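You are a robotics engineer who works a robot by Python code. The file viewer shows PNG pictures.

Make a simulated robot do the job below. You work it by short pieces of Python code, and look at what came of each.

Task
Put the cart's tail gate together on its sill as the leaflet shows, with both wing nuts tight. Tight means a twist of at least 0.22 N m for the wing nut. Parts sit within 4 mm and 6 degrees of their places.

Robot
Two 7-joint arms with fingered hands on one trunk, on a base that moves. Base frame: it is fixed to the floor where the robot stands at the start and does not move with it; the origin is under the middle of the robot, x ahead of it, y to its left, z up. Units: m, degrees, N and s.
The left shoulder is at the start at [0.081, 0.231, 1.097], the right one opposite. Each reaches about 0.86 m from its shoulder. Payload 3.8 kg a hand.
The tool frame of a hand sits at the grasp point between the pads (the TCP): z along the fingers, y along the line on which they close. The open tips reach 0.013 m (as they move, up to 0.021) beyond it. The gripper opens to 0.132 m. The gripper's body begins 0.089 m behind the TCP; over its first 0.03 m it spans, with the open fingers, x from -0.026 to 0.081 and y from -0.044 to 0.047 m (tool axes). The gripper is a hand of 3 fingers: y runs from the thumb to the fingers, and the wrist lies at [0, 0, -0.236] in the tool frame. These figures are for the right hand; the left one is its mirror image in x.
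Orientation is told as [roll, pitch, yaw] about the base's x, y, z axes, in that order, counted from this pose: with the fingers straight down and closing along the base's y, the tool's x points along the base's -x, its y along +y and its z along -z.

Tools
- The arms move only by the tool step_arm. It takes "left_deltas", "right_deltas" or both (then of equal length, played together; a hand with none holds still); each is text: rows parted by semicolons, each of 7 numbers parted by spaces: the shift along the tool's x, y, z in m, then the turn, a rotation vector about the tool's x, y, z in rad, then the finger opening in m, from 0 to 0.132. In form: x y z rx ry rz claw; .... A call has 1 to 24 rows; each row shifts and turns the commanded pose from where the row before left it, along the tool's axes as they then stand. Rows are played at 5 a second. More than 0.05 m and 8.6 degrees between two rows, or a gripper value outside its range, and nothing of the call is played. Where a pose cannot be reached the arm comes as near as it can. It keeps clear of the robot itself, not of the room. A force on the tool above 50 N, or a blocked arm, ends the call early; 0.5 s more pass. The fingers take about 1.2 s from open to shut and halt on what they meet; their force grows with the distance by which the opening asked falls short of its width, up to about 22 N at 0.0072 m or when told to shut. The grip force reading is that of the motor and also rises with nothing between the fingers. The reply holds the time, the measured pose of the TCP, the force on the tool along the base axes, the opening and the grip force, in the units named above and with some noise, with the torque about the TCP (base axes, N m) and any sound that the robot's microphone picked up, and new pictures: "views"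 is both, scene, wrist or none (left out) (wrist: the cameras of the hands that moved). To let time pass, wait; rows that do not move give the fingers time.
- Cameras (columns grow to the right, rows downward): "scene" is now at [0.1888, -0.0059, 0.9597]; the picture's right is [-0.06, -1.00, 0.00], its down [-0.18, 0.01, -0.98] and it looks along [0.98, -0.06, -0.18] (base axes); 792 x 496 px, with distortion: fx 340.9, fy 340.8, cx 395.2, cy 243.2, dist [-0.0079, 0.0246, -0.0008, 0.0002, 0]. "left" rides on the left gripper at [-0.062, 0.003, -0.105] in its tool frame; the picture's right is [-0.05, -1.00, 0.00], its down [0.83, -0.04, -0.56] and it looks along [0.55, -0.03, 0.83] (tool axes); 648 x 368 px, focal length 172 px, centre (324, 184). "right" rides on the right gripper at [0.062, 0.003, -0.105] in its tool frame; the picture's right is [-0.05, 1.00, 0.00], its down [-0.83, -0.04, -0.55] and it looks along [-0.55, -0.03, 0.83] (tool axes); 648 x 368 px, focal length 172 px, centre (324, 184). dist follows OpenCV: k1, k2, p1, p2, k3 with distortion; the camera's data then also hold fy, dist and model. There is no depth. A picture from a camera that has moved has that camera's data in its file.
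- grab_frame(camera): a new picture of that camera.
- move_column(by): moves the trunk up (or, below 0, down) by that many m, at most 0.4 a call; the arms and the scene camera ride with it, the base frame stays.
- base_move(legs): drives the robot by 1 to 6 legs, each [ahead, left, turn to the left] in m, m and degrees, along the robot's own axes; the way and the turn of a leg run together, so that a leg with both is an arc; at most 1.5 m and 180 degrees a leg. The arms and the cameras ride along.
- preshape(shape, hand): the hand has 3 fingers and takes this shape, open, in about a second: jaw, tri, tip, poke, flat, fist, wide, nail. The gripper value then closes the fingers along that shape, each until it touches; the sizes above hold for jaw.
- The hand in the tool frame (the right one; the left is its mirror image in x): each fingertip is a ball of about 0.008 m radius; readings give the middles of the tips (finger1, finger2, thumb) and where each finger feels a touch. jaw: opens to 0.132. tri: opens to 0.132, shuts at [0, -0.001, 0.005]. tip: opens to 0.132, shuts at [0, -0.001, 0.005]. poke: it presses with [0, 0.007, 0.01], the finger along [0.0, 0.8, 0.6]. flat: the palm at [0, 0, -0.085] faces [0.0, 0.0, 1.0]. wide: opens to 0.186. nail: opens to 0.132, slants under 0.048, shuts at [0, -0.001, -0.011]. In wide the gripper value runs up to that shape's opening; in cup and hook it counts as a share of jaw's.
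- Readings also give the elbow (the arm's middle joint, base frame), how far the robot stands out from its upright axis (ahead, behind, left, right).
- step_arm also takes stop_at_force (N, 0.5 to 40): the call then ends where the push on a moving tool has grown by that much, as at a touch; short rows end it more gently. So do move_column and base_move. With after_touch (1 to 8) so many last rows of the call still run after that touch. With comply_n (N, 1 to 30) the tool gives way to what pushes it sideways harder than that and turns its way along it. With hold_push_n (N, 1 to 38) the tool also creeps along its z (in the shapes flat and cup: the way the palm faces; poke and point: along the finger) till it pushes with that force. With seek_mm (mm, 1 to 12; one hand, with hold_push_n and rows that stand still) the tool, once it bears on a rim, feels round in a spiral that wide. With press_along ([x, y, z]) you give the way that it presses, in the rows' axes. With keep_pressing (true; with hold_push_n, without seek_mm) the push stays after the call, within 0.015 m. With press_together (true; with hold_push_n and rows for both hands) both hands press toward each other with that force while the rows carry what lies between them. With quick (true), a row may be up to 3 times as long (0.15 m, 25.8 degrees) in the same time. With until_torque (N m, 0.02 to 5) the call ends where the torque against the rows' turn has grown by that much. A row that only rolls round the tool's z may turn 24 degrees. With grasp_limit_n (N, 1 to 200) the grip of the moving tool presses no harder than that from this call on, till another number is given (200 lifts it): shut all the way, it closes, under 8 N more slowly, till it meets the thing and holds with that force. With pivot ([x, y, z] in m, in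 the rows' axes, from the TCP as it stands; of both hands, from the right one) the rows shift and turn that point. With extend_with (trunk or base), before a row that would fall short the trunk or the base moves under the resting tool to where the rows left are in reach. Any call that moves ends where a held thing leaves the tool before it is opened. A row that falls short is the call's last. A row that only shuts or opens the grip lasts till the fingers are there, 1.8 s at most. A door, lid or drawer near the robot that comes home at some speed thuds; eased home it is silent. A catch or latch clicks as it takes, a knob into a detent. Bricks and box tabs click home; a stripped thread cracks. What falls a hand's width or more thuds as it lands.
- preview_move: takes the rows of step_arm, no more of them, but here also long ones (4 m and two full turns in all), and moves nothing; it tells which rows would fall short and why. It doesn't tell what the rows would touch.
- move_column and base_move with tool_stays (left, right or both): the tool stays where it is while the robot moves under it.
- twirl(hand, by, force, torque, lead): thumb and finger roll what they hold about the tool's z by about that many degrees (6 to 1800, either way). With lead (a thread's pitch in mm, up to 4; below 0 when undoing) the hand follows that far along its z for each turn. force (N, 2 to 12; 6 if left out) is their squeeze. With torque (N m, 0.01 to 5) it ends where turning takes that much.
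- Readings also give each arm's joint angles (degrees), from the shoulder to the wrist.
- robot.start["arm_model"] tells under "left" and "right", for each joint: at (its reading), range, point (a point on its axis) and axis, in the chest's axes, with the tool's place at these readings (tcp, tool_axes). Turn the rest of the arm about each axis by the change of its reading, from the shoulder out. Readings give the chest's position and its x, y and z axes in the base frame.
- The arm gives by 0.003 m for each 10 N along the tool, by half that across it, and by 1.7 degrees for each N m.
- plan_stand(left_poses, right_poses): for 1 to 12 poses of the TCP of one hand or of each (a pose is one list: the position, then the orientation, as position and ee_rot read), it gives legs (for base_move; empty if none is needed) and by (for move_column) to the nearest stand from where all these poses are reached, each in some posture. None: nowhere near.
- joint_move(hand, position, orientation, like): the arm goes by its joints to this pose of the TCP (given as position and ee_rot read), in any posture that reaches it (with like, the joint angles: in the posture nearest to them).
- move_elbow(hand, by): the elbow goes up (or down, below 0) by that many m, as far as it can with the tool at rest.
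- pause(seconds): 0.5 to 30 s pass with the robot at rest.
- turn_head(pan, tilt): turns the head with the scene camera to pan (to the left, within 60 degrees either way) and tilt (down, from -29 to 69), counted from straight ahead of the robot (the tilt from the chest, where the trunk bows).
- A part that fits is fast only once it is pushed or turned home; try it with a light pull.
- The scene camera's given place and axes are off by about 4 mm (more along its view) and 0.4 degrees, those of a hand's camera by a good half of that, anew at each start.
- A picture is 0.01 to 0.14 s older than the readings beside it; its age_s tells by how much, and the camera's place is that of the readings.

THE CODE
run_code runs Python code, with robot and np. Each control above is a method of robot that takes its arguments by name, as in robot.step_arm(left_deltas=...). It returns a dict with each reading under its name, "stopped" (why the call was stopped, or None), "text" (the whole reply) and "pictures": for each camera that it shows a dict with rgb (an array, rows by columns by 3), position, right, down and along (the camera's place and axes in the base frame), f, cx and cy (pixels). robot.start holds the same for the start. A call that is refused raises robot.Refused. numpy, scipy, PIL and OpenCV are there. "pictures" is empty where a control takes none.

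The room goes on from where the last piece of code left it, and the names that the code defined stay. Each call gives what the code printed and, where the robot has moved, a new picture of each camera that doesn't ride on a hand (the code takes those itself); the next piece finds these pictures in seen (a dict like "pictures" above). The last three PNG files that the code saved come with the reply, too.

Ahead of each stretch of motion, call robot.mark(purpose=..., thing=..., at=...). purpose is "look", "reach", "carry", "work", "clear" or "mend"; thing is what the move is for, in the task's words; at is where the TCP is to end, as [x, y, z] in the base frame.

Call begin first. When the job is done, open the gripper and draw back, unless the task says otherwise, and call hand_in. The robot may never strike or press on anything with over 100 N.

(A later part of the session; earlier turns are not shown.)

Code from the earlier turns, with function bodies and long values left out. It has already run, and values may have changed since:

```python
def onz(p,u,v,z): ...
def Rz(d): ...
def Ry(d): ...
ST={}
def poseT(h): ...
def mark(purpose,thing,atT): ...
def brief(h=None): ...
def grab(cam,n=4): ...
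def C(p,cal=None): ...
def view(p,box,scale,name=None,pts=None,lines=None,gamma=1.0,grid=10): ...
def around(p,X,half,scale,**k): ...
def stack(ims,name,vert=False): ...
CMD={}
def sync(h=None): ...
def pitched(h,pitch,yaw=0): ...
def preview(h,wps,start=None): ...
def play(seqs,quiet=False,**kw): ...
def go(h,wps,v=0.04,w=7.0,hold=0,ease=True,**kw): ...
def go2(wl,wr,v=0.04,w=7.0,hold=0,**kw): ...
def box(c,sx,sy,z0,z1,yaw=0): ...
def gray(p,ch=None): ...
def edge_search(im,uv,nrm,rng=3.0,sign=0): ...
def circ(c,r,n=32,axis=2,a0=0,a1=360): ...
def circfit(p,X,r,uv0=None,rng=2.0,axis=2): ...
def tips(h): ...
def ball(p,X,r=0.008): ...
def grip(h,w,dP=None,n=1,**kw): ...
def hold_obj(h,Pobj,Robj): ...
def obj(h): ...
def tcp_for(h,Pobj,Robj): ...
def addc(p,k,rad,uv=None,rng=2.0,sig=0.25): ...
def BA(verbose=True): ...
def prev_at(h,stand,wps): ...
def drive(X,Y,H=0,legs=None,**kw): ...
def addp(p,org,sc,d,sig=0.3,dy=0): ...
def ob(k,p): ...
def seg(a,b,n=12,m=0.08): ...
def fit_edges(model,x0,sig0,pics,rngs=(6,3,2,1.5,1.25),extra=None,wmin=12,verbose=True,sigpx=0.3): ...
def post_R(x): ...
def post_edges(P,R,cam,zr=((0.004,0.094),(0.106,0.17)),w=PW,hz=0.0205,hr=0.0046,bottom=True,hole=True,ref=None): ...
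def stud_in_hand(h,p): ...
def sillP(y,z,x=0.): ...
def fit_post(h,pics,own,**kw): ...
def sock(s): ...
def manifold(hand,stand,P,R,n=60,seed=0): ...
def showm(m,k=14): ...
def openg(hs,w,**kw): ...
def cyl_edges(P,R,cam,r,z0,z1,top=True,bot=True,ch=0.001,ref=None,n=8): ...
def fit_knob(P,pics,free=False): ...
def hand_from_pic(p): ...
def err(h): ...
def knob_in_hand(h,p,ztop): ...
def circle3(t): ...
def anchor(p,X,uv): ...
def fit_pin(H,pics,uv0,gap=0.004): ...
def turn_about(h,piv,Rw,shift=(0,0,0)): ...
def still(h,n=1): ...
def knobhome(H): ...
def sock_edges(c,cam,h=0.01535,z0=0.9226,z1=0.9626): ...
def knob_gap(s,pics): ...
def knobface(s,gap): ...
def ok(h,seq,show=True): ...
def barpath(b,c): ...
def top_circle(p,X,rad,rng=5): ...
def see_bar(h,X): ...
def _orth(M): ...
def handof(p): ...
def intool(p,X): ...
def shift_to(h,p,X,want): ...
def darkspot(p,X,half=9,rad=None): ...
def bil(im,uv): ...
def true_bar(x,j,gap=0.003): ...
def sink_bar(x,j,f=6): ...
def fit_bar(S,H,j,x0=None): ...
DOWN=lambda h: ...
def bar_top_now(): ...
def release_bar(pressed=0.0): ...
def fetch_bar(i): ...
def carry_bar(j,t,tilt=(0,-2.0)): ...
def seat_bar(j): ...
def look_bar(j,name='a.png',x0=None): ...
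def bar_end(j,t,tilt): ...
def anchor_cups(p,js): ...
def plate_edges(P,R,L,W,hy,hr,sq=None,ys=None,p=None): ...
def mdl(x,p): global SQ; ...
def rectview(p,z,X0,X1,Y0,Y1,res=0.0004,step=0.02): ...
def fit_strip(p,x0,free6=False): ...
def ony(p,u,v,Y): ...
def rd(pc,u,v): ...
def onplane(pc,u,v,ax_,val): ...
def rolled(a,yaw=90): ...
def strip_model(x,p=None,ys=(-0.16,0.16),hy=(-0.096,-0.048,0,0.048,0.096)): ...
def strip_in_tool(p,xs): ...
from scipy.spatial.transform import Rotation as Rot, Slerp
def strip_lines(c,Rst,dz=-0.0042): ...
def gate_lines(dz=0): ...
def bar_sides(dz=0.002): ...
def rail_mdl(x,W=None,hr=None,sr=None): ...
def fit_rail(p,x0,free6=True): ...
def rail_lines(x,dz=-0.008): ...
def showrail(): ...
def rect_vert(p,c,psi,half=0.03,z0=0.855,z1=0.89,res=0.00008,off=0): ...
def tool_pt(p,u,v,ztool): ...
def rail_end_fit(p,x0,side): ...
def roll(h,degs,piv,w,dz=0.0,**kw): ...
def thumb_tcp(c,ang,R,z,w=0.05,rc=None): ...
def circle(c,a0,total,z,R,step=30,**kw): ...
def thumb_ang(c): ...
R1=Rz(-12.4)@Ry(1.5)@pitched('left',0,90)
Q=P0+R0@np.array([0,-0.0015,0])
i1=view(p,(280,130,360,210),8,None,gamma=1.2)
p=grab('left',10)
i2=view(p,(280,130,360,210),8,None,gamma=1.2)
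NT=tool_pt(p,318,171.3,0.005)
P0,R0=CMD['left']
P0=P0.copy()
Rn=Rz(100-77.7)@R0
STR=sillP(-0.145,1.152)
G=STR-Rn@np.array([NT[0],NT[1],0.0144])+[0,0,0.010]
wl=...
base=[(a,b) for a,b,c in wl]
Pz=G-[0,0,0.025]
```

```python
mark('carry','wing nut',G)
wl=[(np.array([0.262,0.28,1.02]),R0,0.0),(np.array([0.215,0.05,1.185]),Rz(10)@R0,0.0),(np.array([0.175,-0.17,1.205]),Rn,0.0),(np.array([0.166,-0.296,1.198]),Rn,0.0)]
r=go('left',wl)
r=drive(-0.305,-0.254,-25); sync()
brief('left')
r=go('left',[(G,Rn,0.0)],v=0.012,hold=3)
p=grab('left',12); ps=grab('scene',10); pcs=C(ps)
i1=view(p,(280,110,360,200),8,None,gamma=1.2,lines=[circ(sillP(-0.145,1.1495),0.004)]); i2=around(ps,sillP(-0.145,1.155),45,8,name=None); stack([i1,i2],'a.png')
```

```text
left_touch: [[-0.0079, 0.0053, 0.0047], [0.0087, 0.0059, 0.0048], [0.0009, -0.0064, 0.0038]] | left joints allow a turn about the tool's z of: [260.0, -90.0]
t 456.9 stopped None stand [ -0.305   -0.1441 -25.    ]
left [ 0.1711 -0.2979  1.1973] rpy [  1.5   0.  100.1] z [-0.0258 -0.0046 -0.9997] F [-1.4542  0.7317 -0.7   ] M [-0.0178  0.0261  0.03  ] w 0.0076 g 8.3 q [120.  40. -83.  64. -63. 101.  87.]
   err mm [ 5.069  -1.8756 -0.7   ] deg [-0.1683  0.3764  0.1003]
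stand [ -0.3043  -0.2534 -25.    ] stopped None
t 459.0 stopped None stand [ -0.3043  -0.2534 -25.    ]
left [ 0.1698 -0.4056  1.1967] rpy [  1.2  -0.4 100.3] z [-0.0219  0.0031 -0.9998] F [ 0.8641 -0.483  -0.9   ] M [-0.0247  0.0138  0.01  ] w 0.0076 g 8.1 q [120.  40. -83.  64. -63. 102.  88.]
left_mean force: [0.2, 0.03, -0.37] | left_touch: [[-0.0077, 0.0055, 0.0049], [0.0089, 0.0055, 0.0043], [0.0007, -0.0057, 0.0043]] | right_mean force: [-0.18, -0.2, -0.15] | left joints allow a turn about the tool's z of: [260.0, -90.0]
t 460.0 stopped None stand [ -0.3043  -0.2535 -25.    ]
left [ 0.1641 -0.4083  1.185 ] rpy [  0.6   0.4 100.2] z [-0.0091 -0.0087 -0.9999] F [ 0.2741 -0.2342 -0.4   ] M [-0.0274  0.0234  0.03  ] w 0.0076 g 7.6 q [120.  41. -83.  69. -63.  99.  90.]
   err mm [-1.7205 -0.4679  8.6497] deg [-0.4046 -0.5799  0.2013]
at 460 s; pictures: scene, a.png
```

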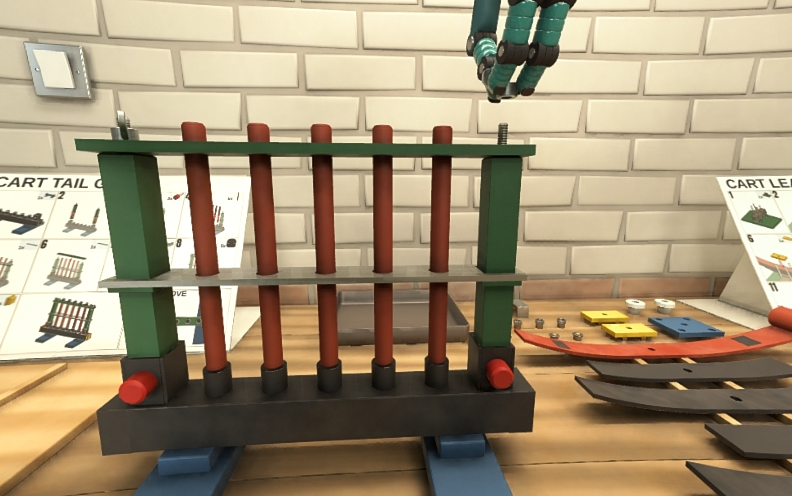

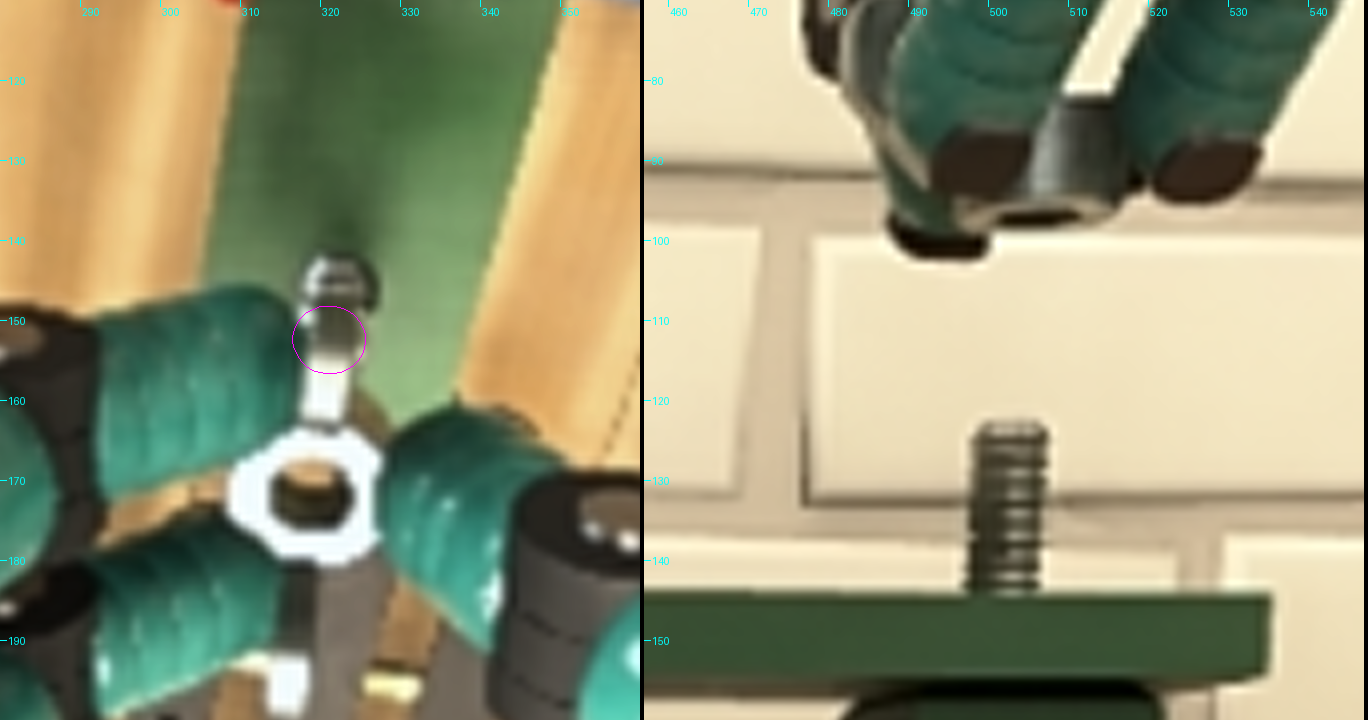

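```python
pc=C(p); B=onz(pc,322.4,145.6,1.1308); print(B, intool(p,B), intool(p,B+[0,0,0.0187]))
NT=tool_pt(p,318.8,171.8,0.005); print(NT)
Ph,Rh=handof(p); print(ST['chest position'],ST['trunk travel left (down, up)'])
# nut axis in the table frame, seen by the same camera
nw=onz(pc,318.8,171.8,poseT('left')[0][2]-0.005); print('nut',nw,'offset',B[:2]-nw[:2])
def on_x(pcs,u,v,X): return onplane(pcs,u,v,0,X)
a=on_x(pcs,506.3,97,nw[0]); b=on_x(pcs,503,123.3,B[0]); c=on_x(pcs,501.7,143,B[0]); print(a,b,c)
```

```text
[ 0.164  -0.4079  1.1308] [-0.0018 -0.0006  0.0545] [-0.0016 -0.0004  0.0358]
[-0.0008  0.0017  0.005 ]
[0.1208, -0.2209, 1.185] [-0.484, -0.003]
nut [ 0.1624 -0.409   1.18  ] offset [0.0016 0.0011]
[ 0.1624 -0.4091  1.169 ] [ 0.164  -0.4082  1.1493] [ 0.164  -0.408   1.1339]
at 460 s; pictures: none, as the robot has not moved
```

```python
sync('left'); P0,R0=CMD['left']; P0=P0.copy()
d=np.array([0.0014,0.0009,-0.015])
r=play({'left':[(P0+d*[a,a,b],R0,0.0) for a,b in [(0.6,0.25),(1,0.6),(1,0.9),(1,1),(1,1),(1,1)]]})
p=grab('left',12); ps=grab('scene',10); pcs=C(ps)
xe,L=rail_end_fit(p,np.r_[sillP(-0.145,1.131),0.55],-1); print(xe.round(4))
print('stud top in tool',intool(p,np.array([xe[0],xe[1],1.1495])),'nut',NT)
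i1=view(p,(280,110,360,200),8,None,gamma=1.2,lines=L); i2=around(ps,sillP(-0.145,1.155),45,8,name=None); stack([i1,i2],'a.png')
```

```text
left_mean force: [0.03, -0.11, -0.85] | left_touch: [[-0.0075, 0.0051, 0.005], [0.009, 0.0051, 0.0055], [0.0015, -0.0049, 0.0037]] | right_mean force: [-0.36, -0.43, 0.13] | left joints allow a turn about the tool's z of: [260.0, -110.0]
t 461.3 stopped None stand [ -0.3043  -0.2535 -25.    ]
left [ 0.1663 -0.4071  1.1702] rpy [  0.6   0.4 100.2] z [-0.0091 -0.0087 -0.9999] F [-0.2342 -0.2741 -0.6   ] M [ 0.0192  0.0054 -0.01  ] w 0.0076 g 7.4 q [118.  41. -83.  71. -64.  97.  91.]
   err mm [0.8694 0.2618 0.2   ] deg [0. 0. 0.]
[ 0.1641 -0.4095  1.1303  0.7369]
stud top in tool [0.001  0.0019 0.0196] nut [-0.0008  0.0017  0.005 ]
at 461 s; pictures: scene, a.png
```

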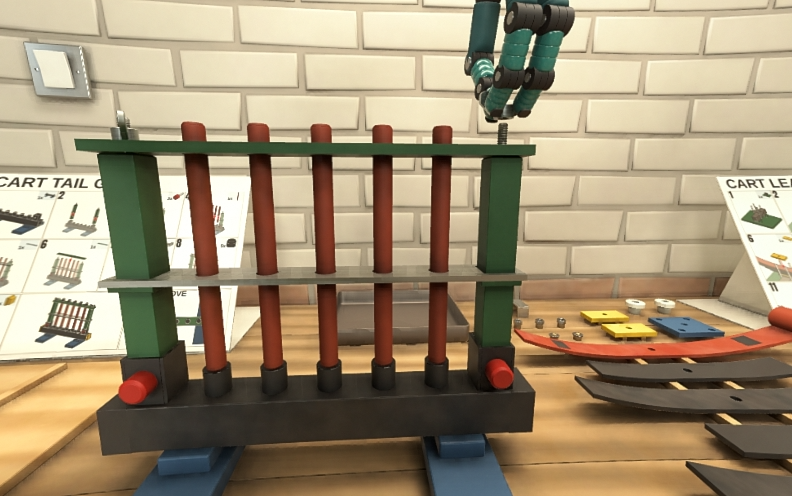

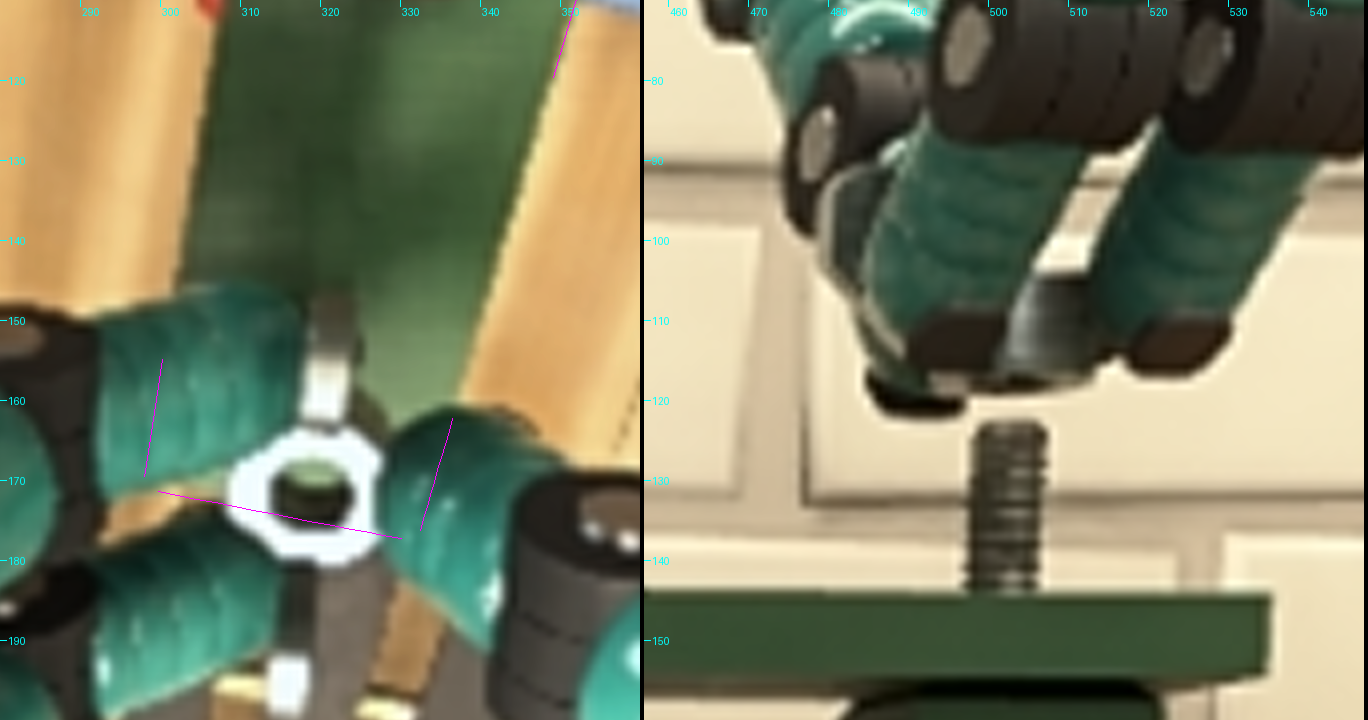

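```python
P0,R0=CMD['left']; P0=P0.copy()
Q=P0+[0,-0.0004,0]
r=play({'left':[(Q+[0,0,-d],R0,0.0) for d in (0.002,0.004,0.006,0.009,0.012,0.015,0.017,0.019,0.021,0.023)]},stop_at_force=2.5)
p=grab('left',12); ps=grab('scene',10)
i1=view(p,(280,120,360,210),8,None,gamma=1.2); i2=around(ps,sillP(-0.145,1.155),45,8,name=None); stack([i1,i2],'a.png')
```

```text
left_touch: [[-0.0083, 0.0051, 0.0057], [0.0086, 0.006, 0.0051], [0.0016, -0.0059, 0.0064]] | left joints allow a turn about the tool's z of: [260.0, -110.0] | stopped in row 9 (left hand): the force on the tool changed by as much as was asked; the commanded pose now lies on the row's line, as far along as the tool got
t 463.7 stopped stopped in row 9 (left hand): the force on the tool changed by as much as was asked; the commanded pose now lies on the row's line, as far along as the tool got stand [ -0.3043  -0.2535 -25.    ]
left [ 0.1661 -0.4066  1.1574] rpy [  0.4   0.5 100. ] z [-0.0054 -0.0098 -0.9999] F [-0.4793  0.5919  0.5   ] M [-0.0536  0.0056  0.01  ] w 0.0076 g 8.1 q [118.  42. -83.  72. -65.  96.  91.]
   err mm [0. 0. 0.] deg [0. 0. 0.]
at 464 s; pictures: scene, a.png
```

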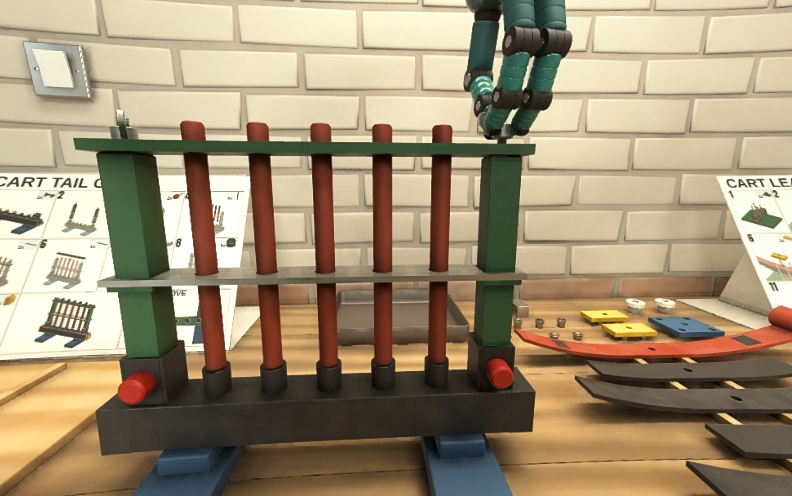

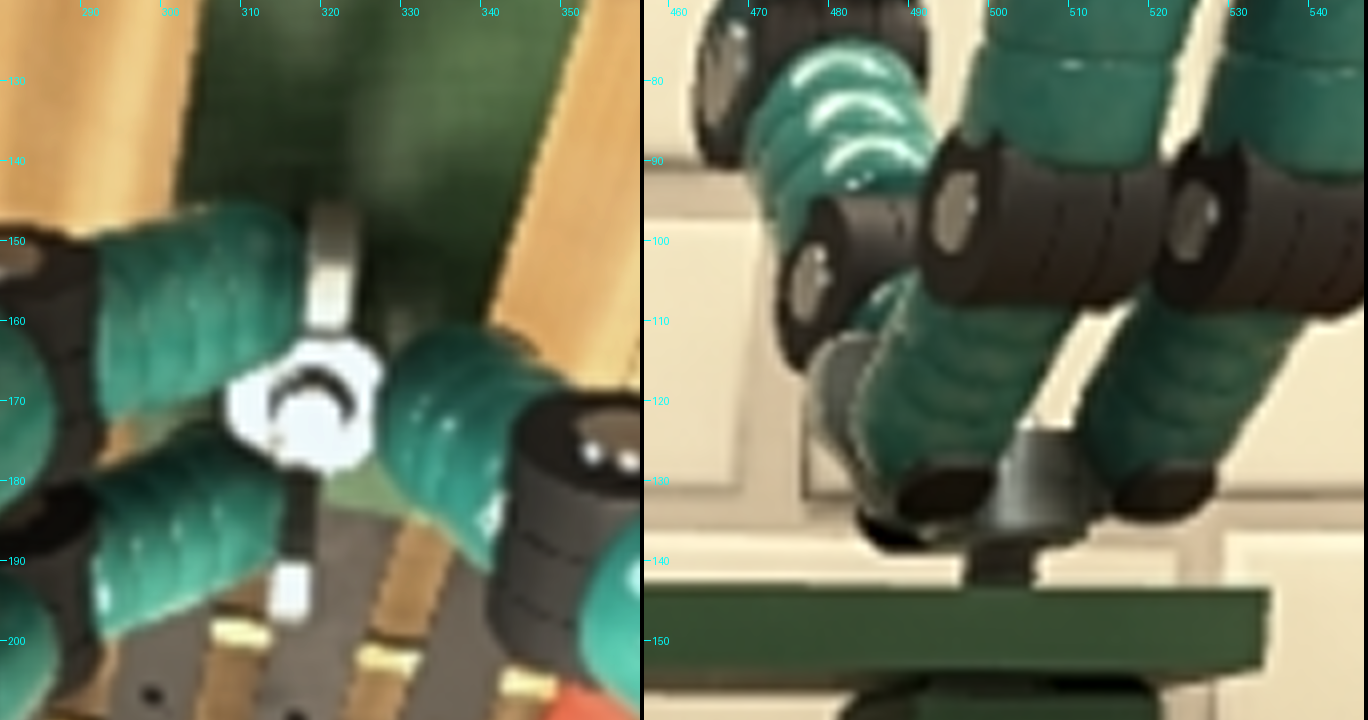

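```python
mark('work','wing nut',poseT('left')[0]+[0,0,-0.002])
r=roll('left',[8,14]+[20]*10+[14,8],[0.0003,0.0019,0],0.0,hold_push_n=2,until_torque=0.25)
p=grab('left',12); ps=grab('scene',10)
i1=view(p,(280,120,360,210),8,None,gamma=1.2); i2=around(ps,sillP(-0.145,1.155),45,8,name=None); stack([i1,i2],'a.png')
```

```text
['left_touch: [[-0.01, 0.0046, 0.0047], [0.0075, 0.007, 0.0057], [0.0004, -0.0062, 0.006]]', "left joints allow a turn about the tool's z of: [20.0, -330.0]"]
t 467.1 stopped None stand [ -0.3043  -0.2535 -25.    ]
left [ 0.1607 -0.4057  1.1545] rpy [  -0.1   -0.5 -144.3] z [-0.0081 -0.0037 -1.    ] F [-0.6027  0.6609  0.3   ] M [0.0192 0.0054 0.05  ] w 0.0075 g 6.0 q [ 105.   38.  -61.   73.  -80.  108. -148.]
at 467 s; pictures: scene, a.png
```

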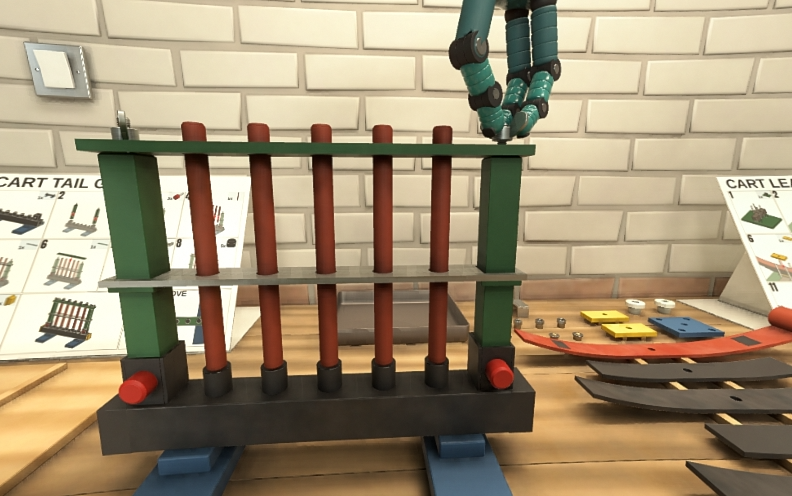

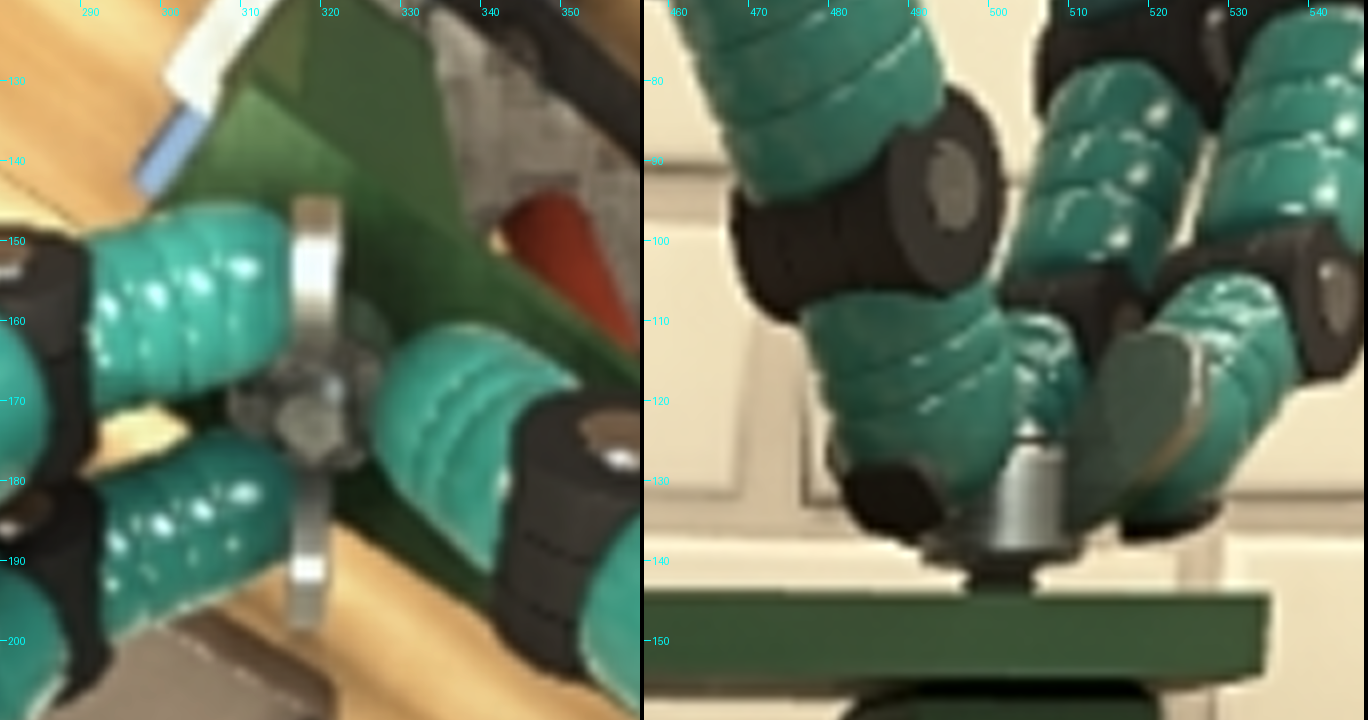

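```python
P0,R0=CMD['left']; P0=P0.copy()
STUD_R=np.array([0.1632,-0.4071])
up=P0+[0,0,0.024]
Rc=pitched('left',0,-90)
S0_=thumb_tcp(STUD_R,116,Rc,1.1580)
sl_=Slerp([0,1],Rot.from_matrix([R0,Rc]))
seq=[(P0,R0,0.019),(P0+[0,0,0.010],R0,0.019),(up,R0,0.022)]
for i in range(1,8):
    f=i/7; q=up+(S0_+[0,0,0.02]-up)*f; seq.append((q,sl_(f).as_matrix(),0.022+0.028*min(1,i/5)))
seq+=[(S0_+[0,0,0.011],Rc,0.05),(S0_+[0,0,0.004],Rc,0.05),(S0_,Rc,0.05),(S0_,Rc,0.05)]
preview('left',[(seq[9][0],Rc),(S0_,Rc)]+[(thumb_tcp(STUD_R,a,Rc,1.157),Rc) for a in (60,0,-60,-120,-180)])
mark('work','wing nut',S0_)
r=play({'left':seq})
print(thumb_ang(STUD_R))
p=grab('left',8); ps=grab('scene',8)
i1=view(p,(270,110,420,220),6,None,gamma=1.0); i2=around(ps,sillP(-0.145,1.15),45,8,name=None); stack([i1,i2],'a.png')
```

```text
every row is in reach
left fingertips at the last pose, as now bent (base frame): [[0.572, -0.532, 1.149], [0.577, -0.508, 1.149], [0.553, -0.514, 1.15]]
left joints allow a turn about the tool's z of: [70.0, -300.0]
t 471.0 stopped None stand [ -0.3043  -0.2535 -25.    ]
left [ 0.1897 -0.389   1.1567] rpy [ -0.1  -0.6 -90.1] z [-0.0018 -0.0105 -0.9999] F [0.138  0.2469 0.3   ] M [ 0.0343 -0.0111  0.03  ] w 0.0495 g 0.2 q [ 112.   43.  -75.   71.  -71.  101. -101.]
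   err mm [ 1.677   0.2557 -1.3   ] deg [-0.5999  0.1005 -0.1005]
(np.float64(113.57562132361289), np.float64(0.019278321580682038))
at 471 s; pictures: scene, a.png
```

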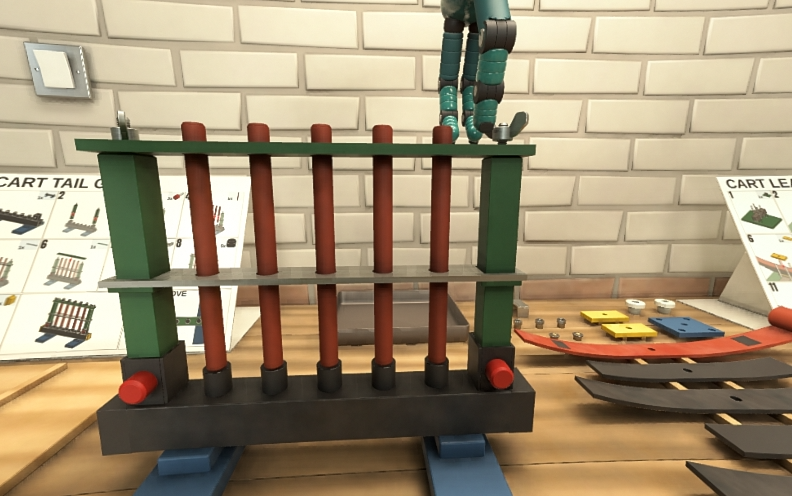

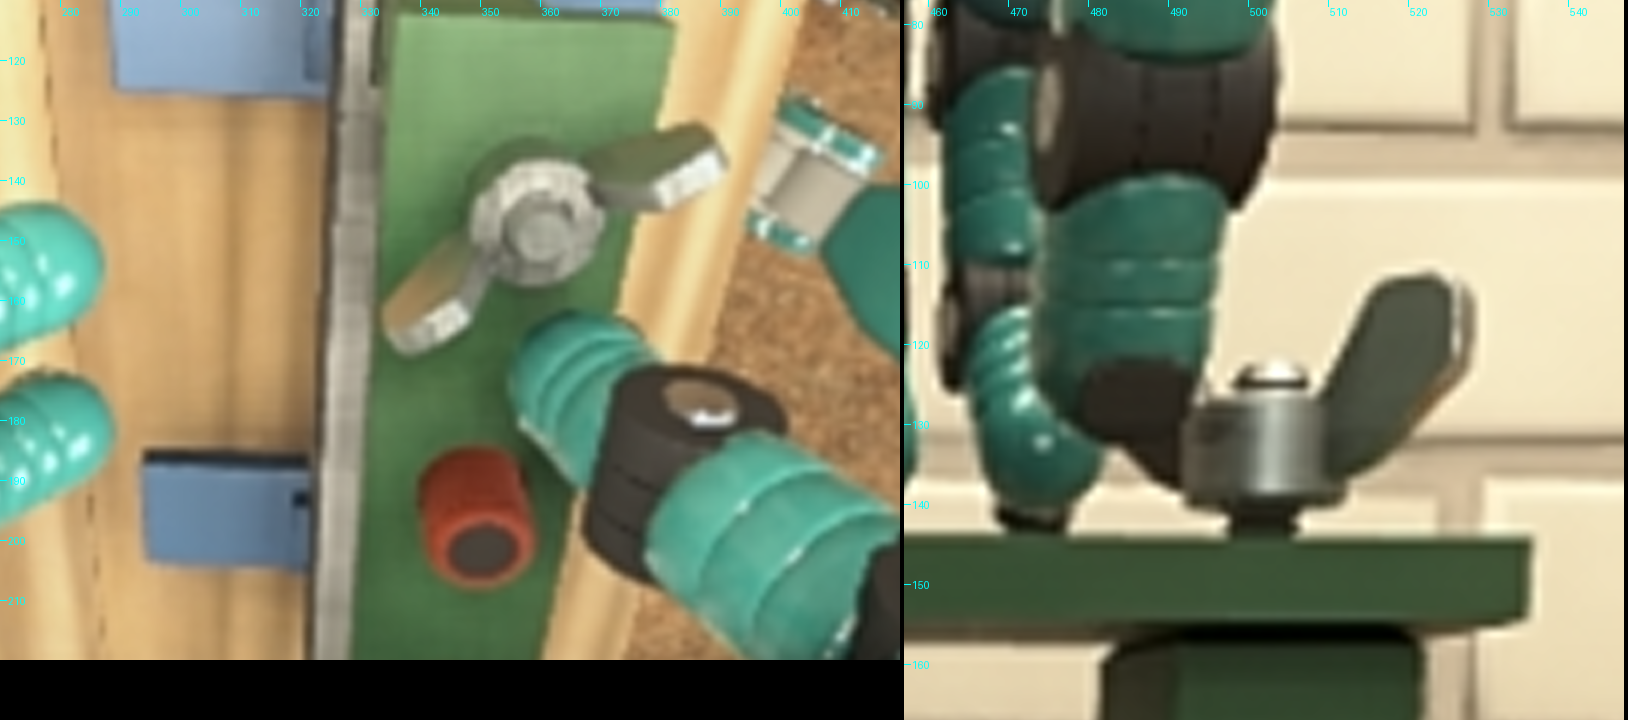

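```python
sync('left'); Rc=CMD['left'][1]
a0=114
seq=[(thumb_tcp(STUD_R,a0-30*(i+1),Rc,1.1575-0.002*(i+1)/24,rc=0.0195),Rc,0.05) for i in range(24)]
r=play({'left':seq},stop_at_force=10)
print(thumb_ang(STUD_R),ST['left_touch'])
p=grab('left',8); ps=grab('scene',12)
i1=view(p,(270,110,420,220),6,None,gamma=1.0); i2=around(ps,sillP(-0.145,1.15),45,8,name=None); stack([i1,i2],'a.png')
```

```text
left_touch: [-, -, [0.0023, -0.028, 0.0048]] | left joints allow a turn about the tool's z of: [70.0, -300.0]
t 481.1 stopped None stand [ -0.3043  -0.2535 -25.    ]
left [ 0.1883 -0.3896  1.1562] rpy [  0.2  -0.5 -89.7] z [ 0.0035 -0.0087 -1.    ] F [-2.3112 -1.3815  1.1   ] M [ 0.0151 -0.0165  0.02  ] w 0.05 g 0.1 q [ 112.   43.  -76.   71.  -71.  101. -100.]
   err mm [-0.4873 -0.2079  0.7   ] deg [ 0.1005 -0.2998  0.4029]
(np.float64(121.42332524042935), np.float64(0.01995456169084013)) [None, None, [0.0023, -0.028, 0.0048]]
at 481 s; pictures: scene, a.png
```

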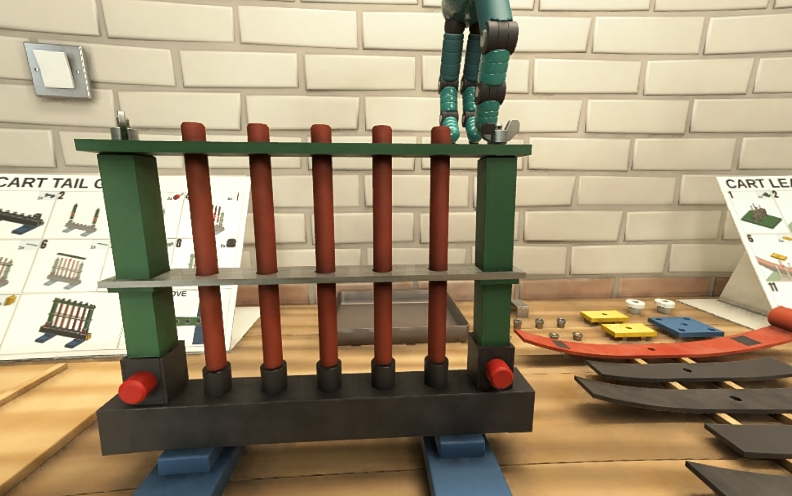

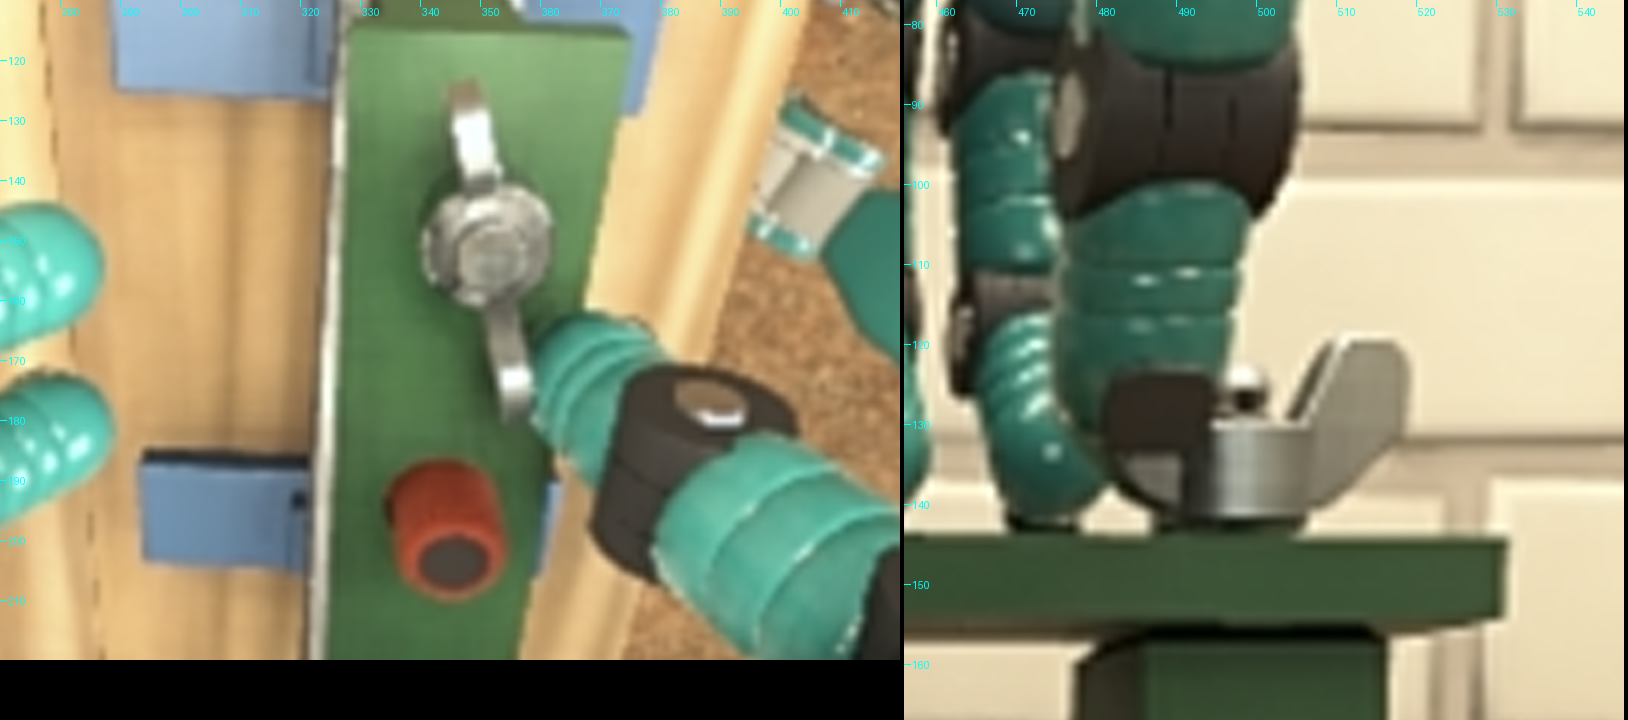

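```python
a0=114
angs=[a0-30*(i+1) for i in range(16)]+[a0-d for d in (505,525,545,560)]
seq=[(thumb_tcp(STUD_R,a,Rc,1.1555-0.001*(i+1)/20,rc=0.0195),Rc,0.05) for i,a in enumerate(angs)]
r=play({'left':seq},stop_at_force=10)
print(thumb_ang(STUD_R),ST['left_touch'])
p=grab('left',8); ps=grab('scene',12)
i1=view(p,(290,110,440,220),6,None,gamma=1.0); i2=around(ps,sillP(-0.145,1.15),45,8,name=None); stack([i1,i2],'a.png')
```

```text
left_touch: [-, -, [0.0044, -0.0433, 0.0022]] | left joints allow a turn about the tool's z of: [60.0, -300.0]
t 489.1 stopped None stand [ -0.3043  -0.2535 -25.    ]
left [ 0.1998 -0.4274  1.1554] rpy [  0.2  -0.5 -89.8] z [ 0.0035 -0.0087 -1.    ] F [1.3053 0.1615 1.3   ] M [0.0044 0.0948 0.02  ] w 0.0499 g 0.0 q [ 113.   34.  -76.   58.  -74.  102. -105.]
   err mm [ 1.7731 -0.8273  0.9   ] deg [ 0.1003 -0.2999  0.3029]
(np.float64(-81.61365161527246), np.float64(0.020213760711402008)) [None, None, [0.0044, -0.0433, 0.0022]]
at 489 s; pictures: scene, a.png
```

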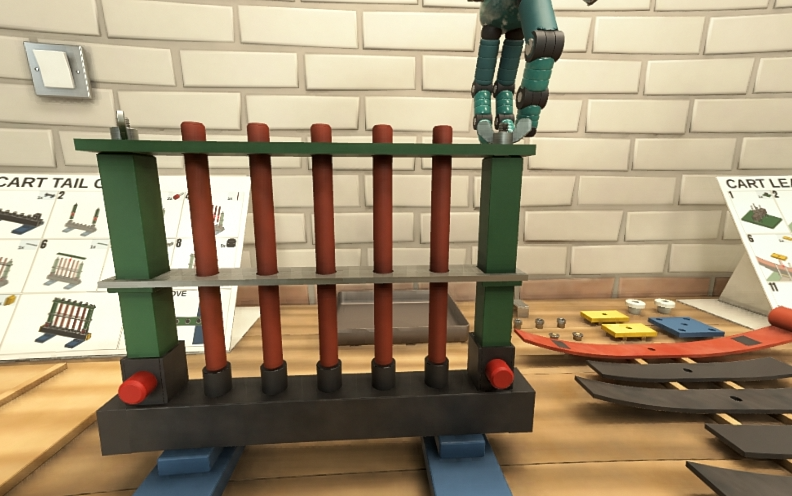

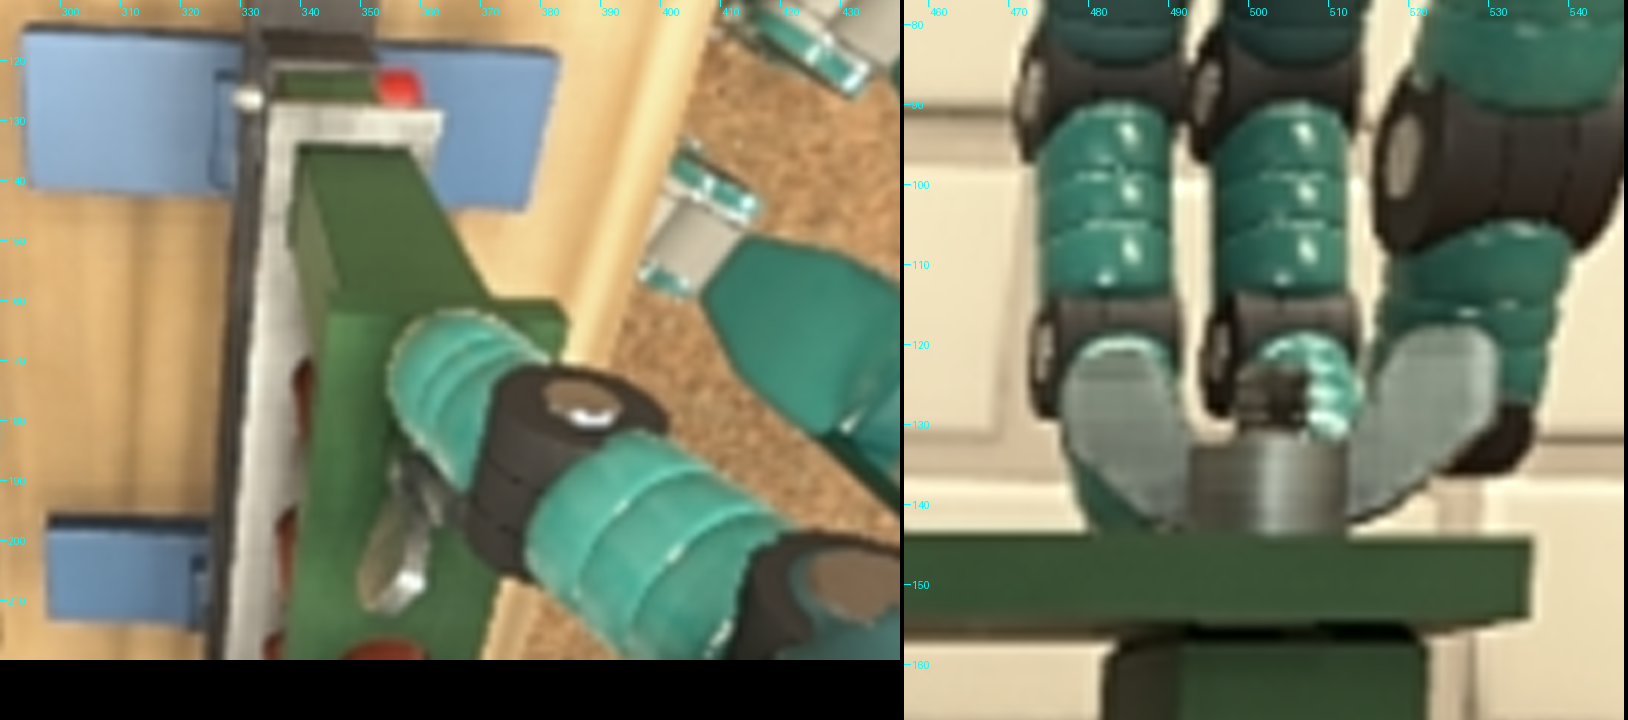

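```python
a0=114-560
seq=[(thumb_tcp(STUD_R,a0-12*(i+1),Rc,1.1545,rc=0.0195),Rc,0.05) for i in range(24)]
r=play({'left':seq},stop_at_force=7.5)
print(thumb_ang(STUD_R),ST['left_touch'])
p=grab('left',8); ps=grab('scene',12)
i1=view(p,(290,110,440,220),6,None,gamma=1.0); i2=around(ps,sillP(-0.145,1.15),45,8,name=None); stack([i1,i2],'a.png')
```

```text
left_touch: [-, -, [0.0041, -0.029, 0.0046]] | left joints allow a turn about the tool's z of: [70.0, -300.0] | stopped in row 15 (left hand): the force on the tool changed by as much as was asked; the commanded pose now lies on the row's line, as far along as the tool got
t 492.7 stopped stopped in row 15 (left hand): the force on the tool changed by as much as was asked; the commanded pose now lies on the row's line, as far along as the tool got stand [ -0.3043  -0.2535 -25.    ]
left [ 0.1826 -0.3939  1.1554] rpy [ -0.1  -0.7 -89.7] z [-0.0017 -0.0122 -0.9999] F [-3.1936 -2.6704 -1.2   ] M [-0.0138 -0.0247  0.08  ] w 0.0502 g 0.0 q [ 112.   42.  -75.   72.  -71.  100. -100.]
   err mm [0. 0. 0.] deg [0. 0. 0.]
(np.float64(140.1023217398463), np.float64(0.020292061461015403)) [None, None, [0.0041, -0.029, 0.0046]]
at 493 s; pictures: scene, a.png
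```

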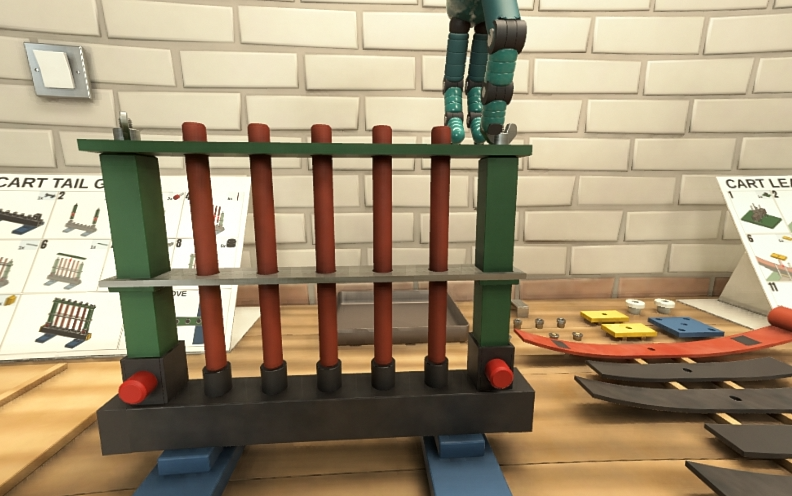

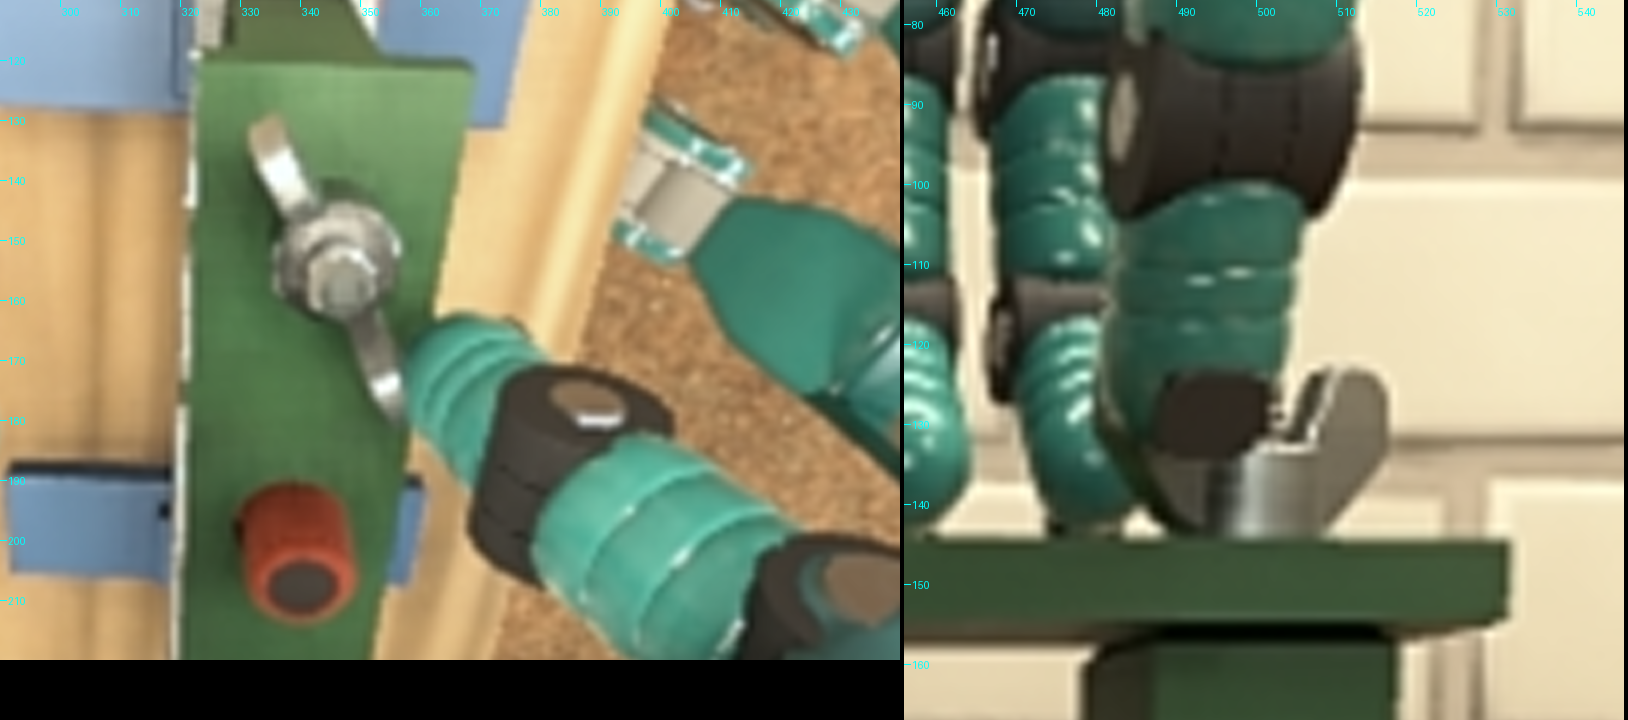

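```python
P0,R0=CMD['left']; P0=P0.copy()
b=thumb_tcp(STUD_R,152,Rc,1.159,rc=0.021)
up=b+[0,0,0.019]
seq=[(b,Rc,0.05),(b+[0,0,0.011],Rc,0.05),(up,Rc,0.045)]
Rf=Rz(188)@Rc
Gf=np.r_[STUD_R,0]-Rf@np.array([-0.006,0,0]); Gf[2]=1.178
mid=Gf.copy()
seq+=[((up+mid)/2,Rc,0.03),(mid,Rc,0.017)]
n=9
for i in range(1,n+1): seq.append((mid,Rz(188*i/n)@Rc,0.017))
seq+=[(Gf,Rf,0.017)]*2
mark('work','wing nut',np.r_[Gf[:2],1.151])
r=play({'left':seq})
p=grab('left',10); ps=grab('scene',10)
i1=view(p,(280,115,360,205),8,None,gamma=1.1); i2=around(ps,sillP(-0.145,1.15),45,8,name=None); stack([i1,i2],'a.png')
```

```text
left_mean force: [0.1, -0.4, 0.06] | right_mean force: [0.19, 0.13, -0.06] | left joints allow a turn about the tool's z of: [260.0, -110.0]
t 496.0 stopped None stand [ -0.3043  -0.2535 -25.    ]
left [ 0.1641 -0.4111  1.1873] rpy [-0.8 -0.3 97.9] z [ 0.0131  0.0071 -0.9999] F [ 0.5065 -0.6881 -0.1   ] M [-0.0027  0.0096  0.02  ] w 0.0177 g 0.1 q [128.  40. -97.  68. -54.  93.  84.]
   err mm [0.1224 1.903  9.3   ] deg [-0.2009 -0.7346 -0.0055]
at 496 s; pictures: scene, a.png
```

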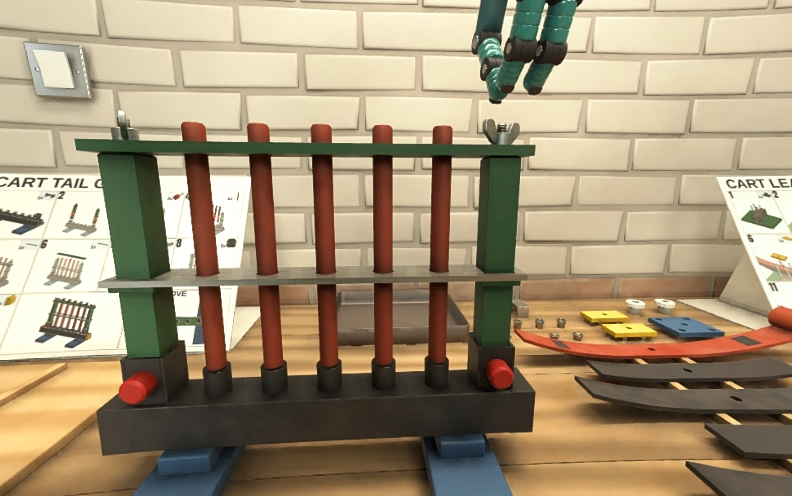

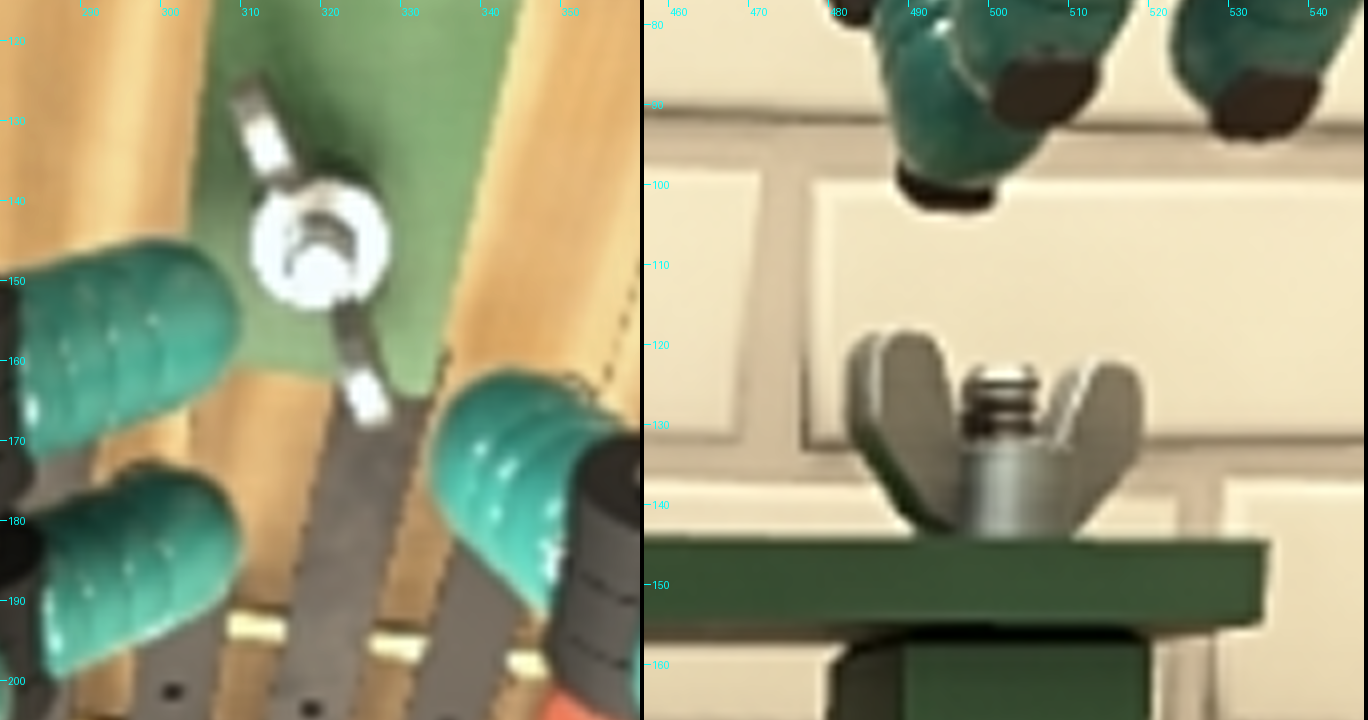

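```python
pc=C(p); A=onz(pc,320,145.5,1.1418); e=intool(p,A); print(A,e)
sync('left'); P0,R0=CMD['left']; P0=P0.copy()
R1=pitched('left',0,100)
d=R0@np.array([e[0]+0.0073,e[1]+0.0005,e[2]-0.008]); print(d); d[:2]*=0.85
seq=[(P0+d*[a,a,b],R1,0.017) for a,b in [(0.6,0.1),(1,0.25),(1,0.42),(1,0.58),(1,0.72),(1,0.84),(1,0.93),(1,0.96),(1,0.96),(1,0.96)]]
ST['left_touch']=None
r=play({'left':seq},stop_at_force=3)
p=grab('left',10); ps=grab('scene',10)
i1=view(p,(280,115,360,205),8,None,gamma=1.1); i2=around(ps,sillP(-0.145,1.15),45,8,name=None); stack([i1,i2],'a.png')
```

```text
[ 0.1633 -0.4065  1.1418] [-0.0057  0.0017  0.0444]
[-0.0015 -0.0017 -0.0364]
left_mean force: [0.2, 0.18, 0.16] | right_mean force: [-0.24, 0.05, 0.42] | left joints allow a turn about the tool's z of: [260.0, -110.0]
t 498.3 stopped None stand [ -0.3043  -0.2535 -25.    ]
left [ 0.1632 -0.4119  1.1518] rpy [  0.   -0.2 100.1] z [-0.0006  0.0034 -1.    ] F [-0.5755  0.5646  0.1   ] M [-0.0261 -0.0178  0.    ] w 0.0177 g 0.2 q [125.  40. -98.  72. -55.  89.  88.]
   err mm [ 0.3746  0.6363 -0.5378] deg [0.1969 0.0349 0.1   ]
at 498 s; pictures: scene, a.png
```

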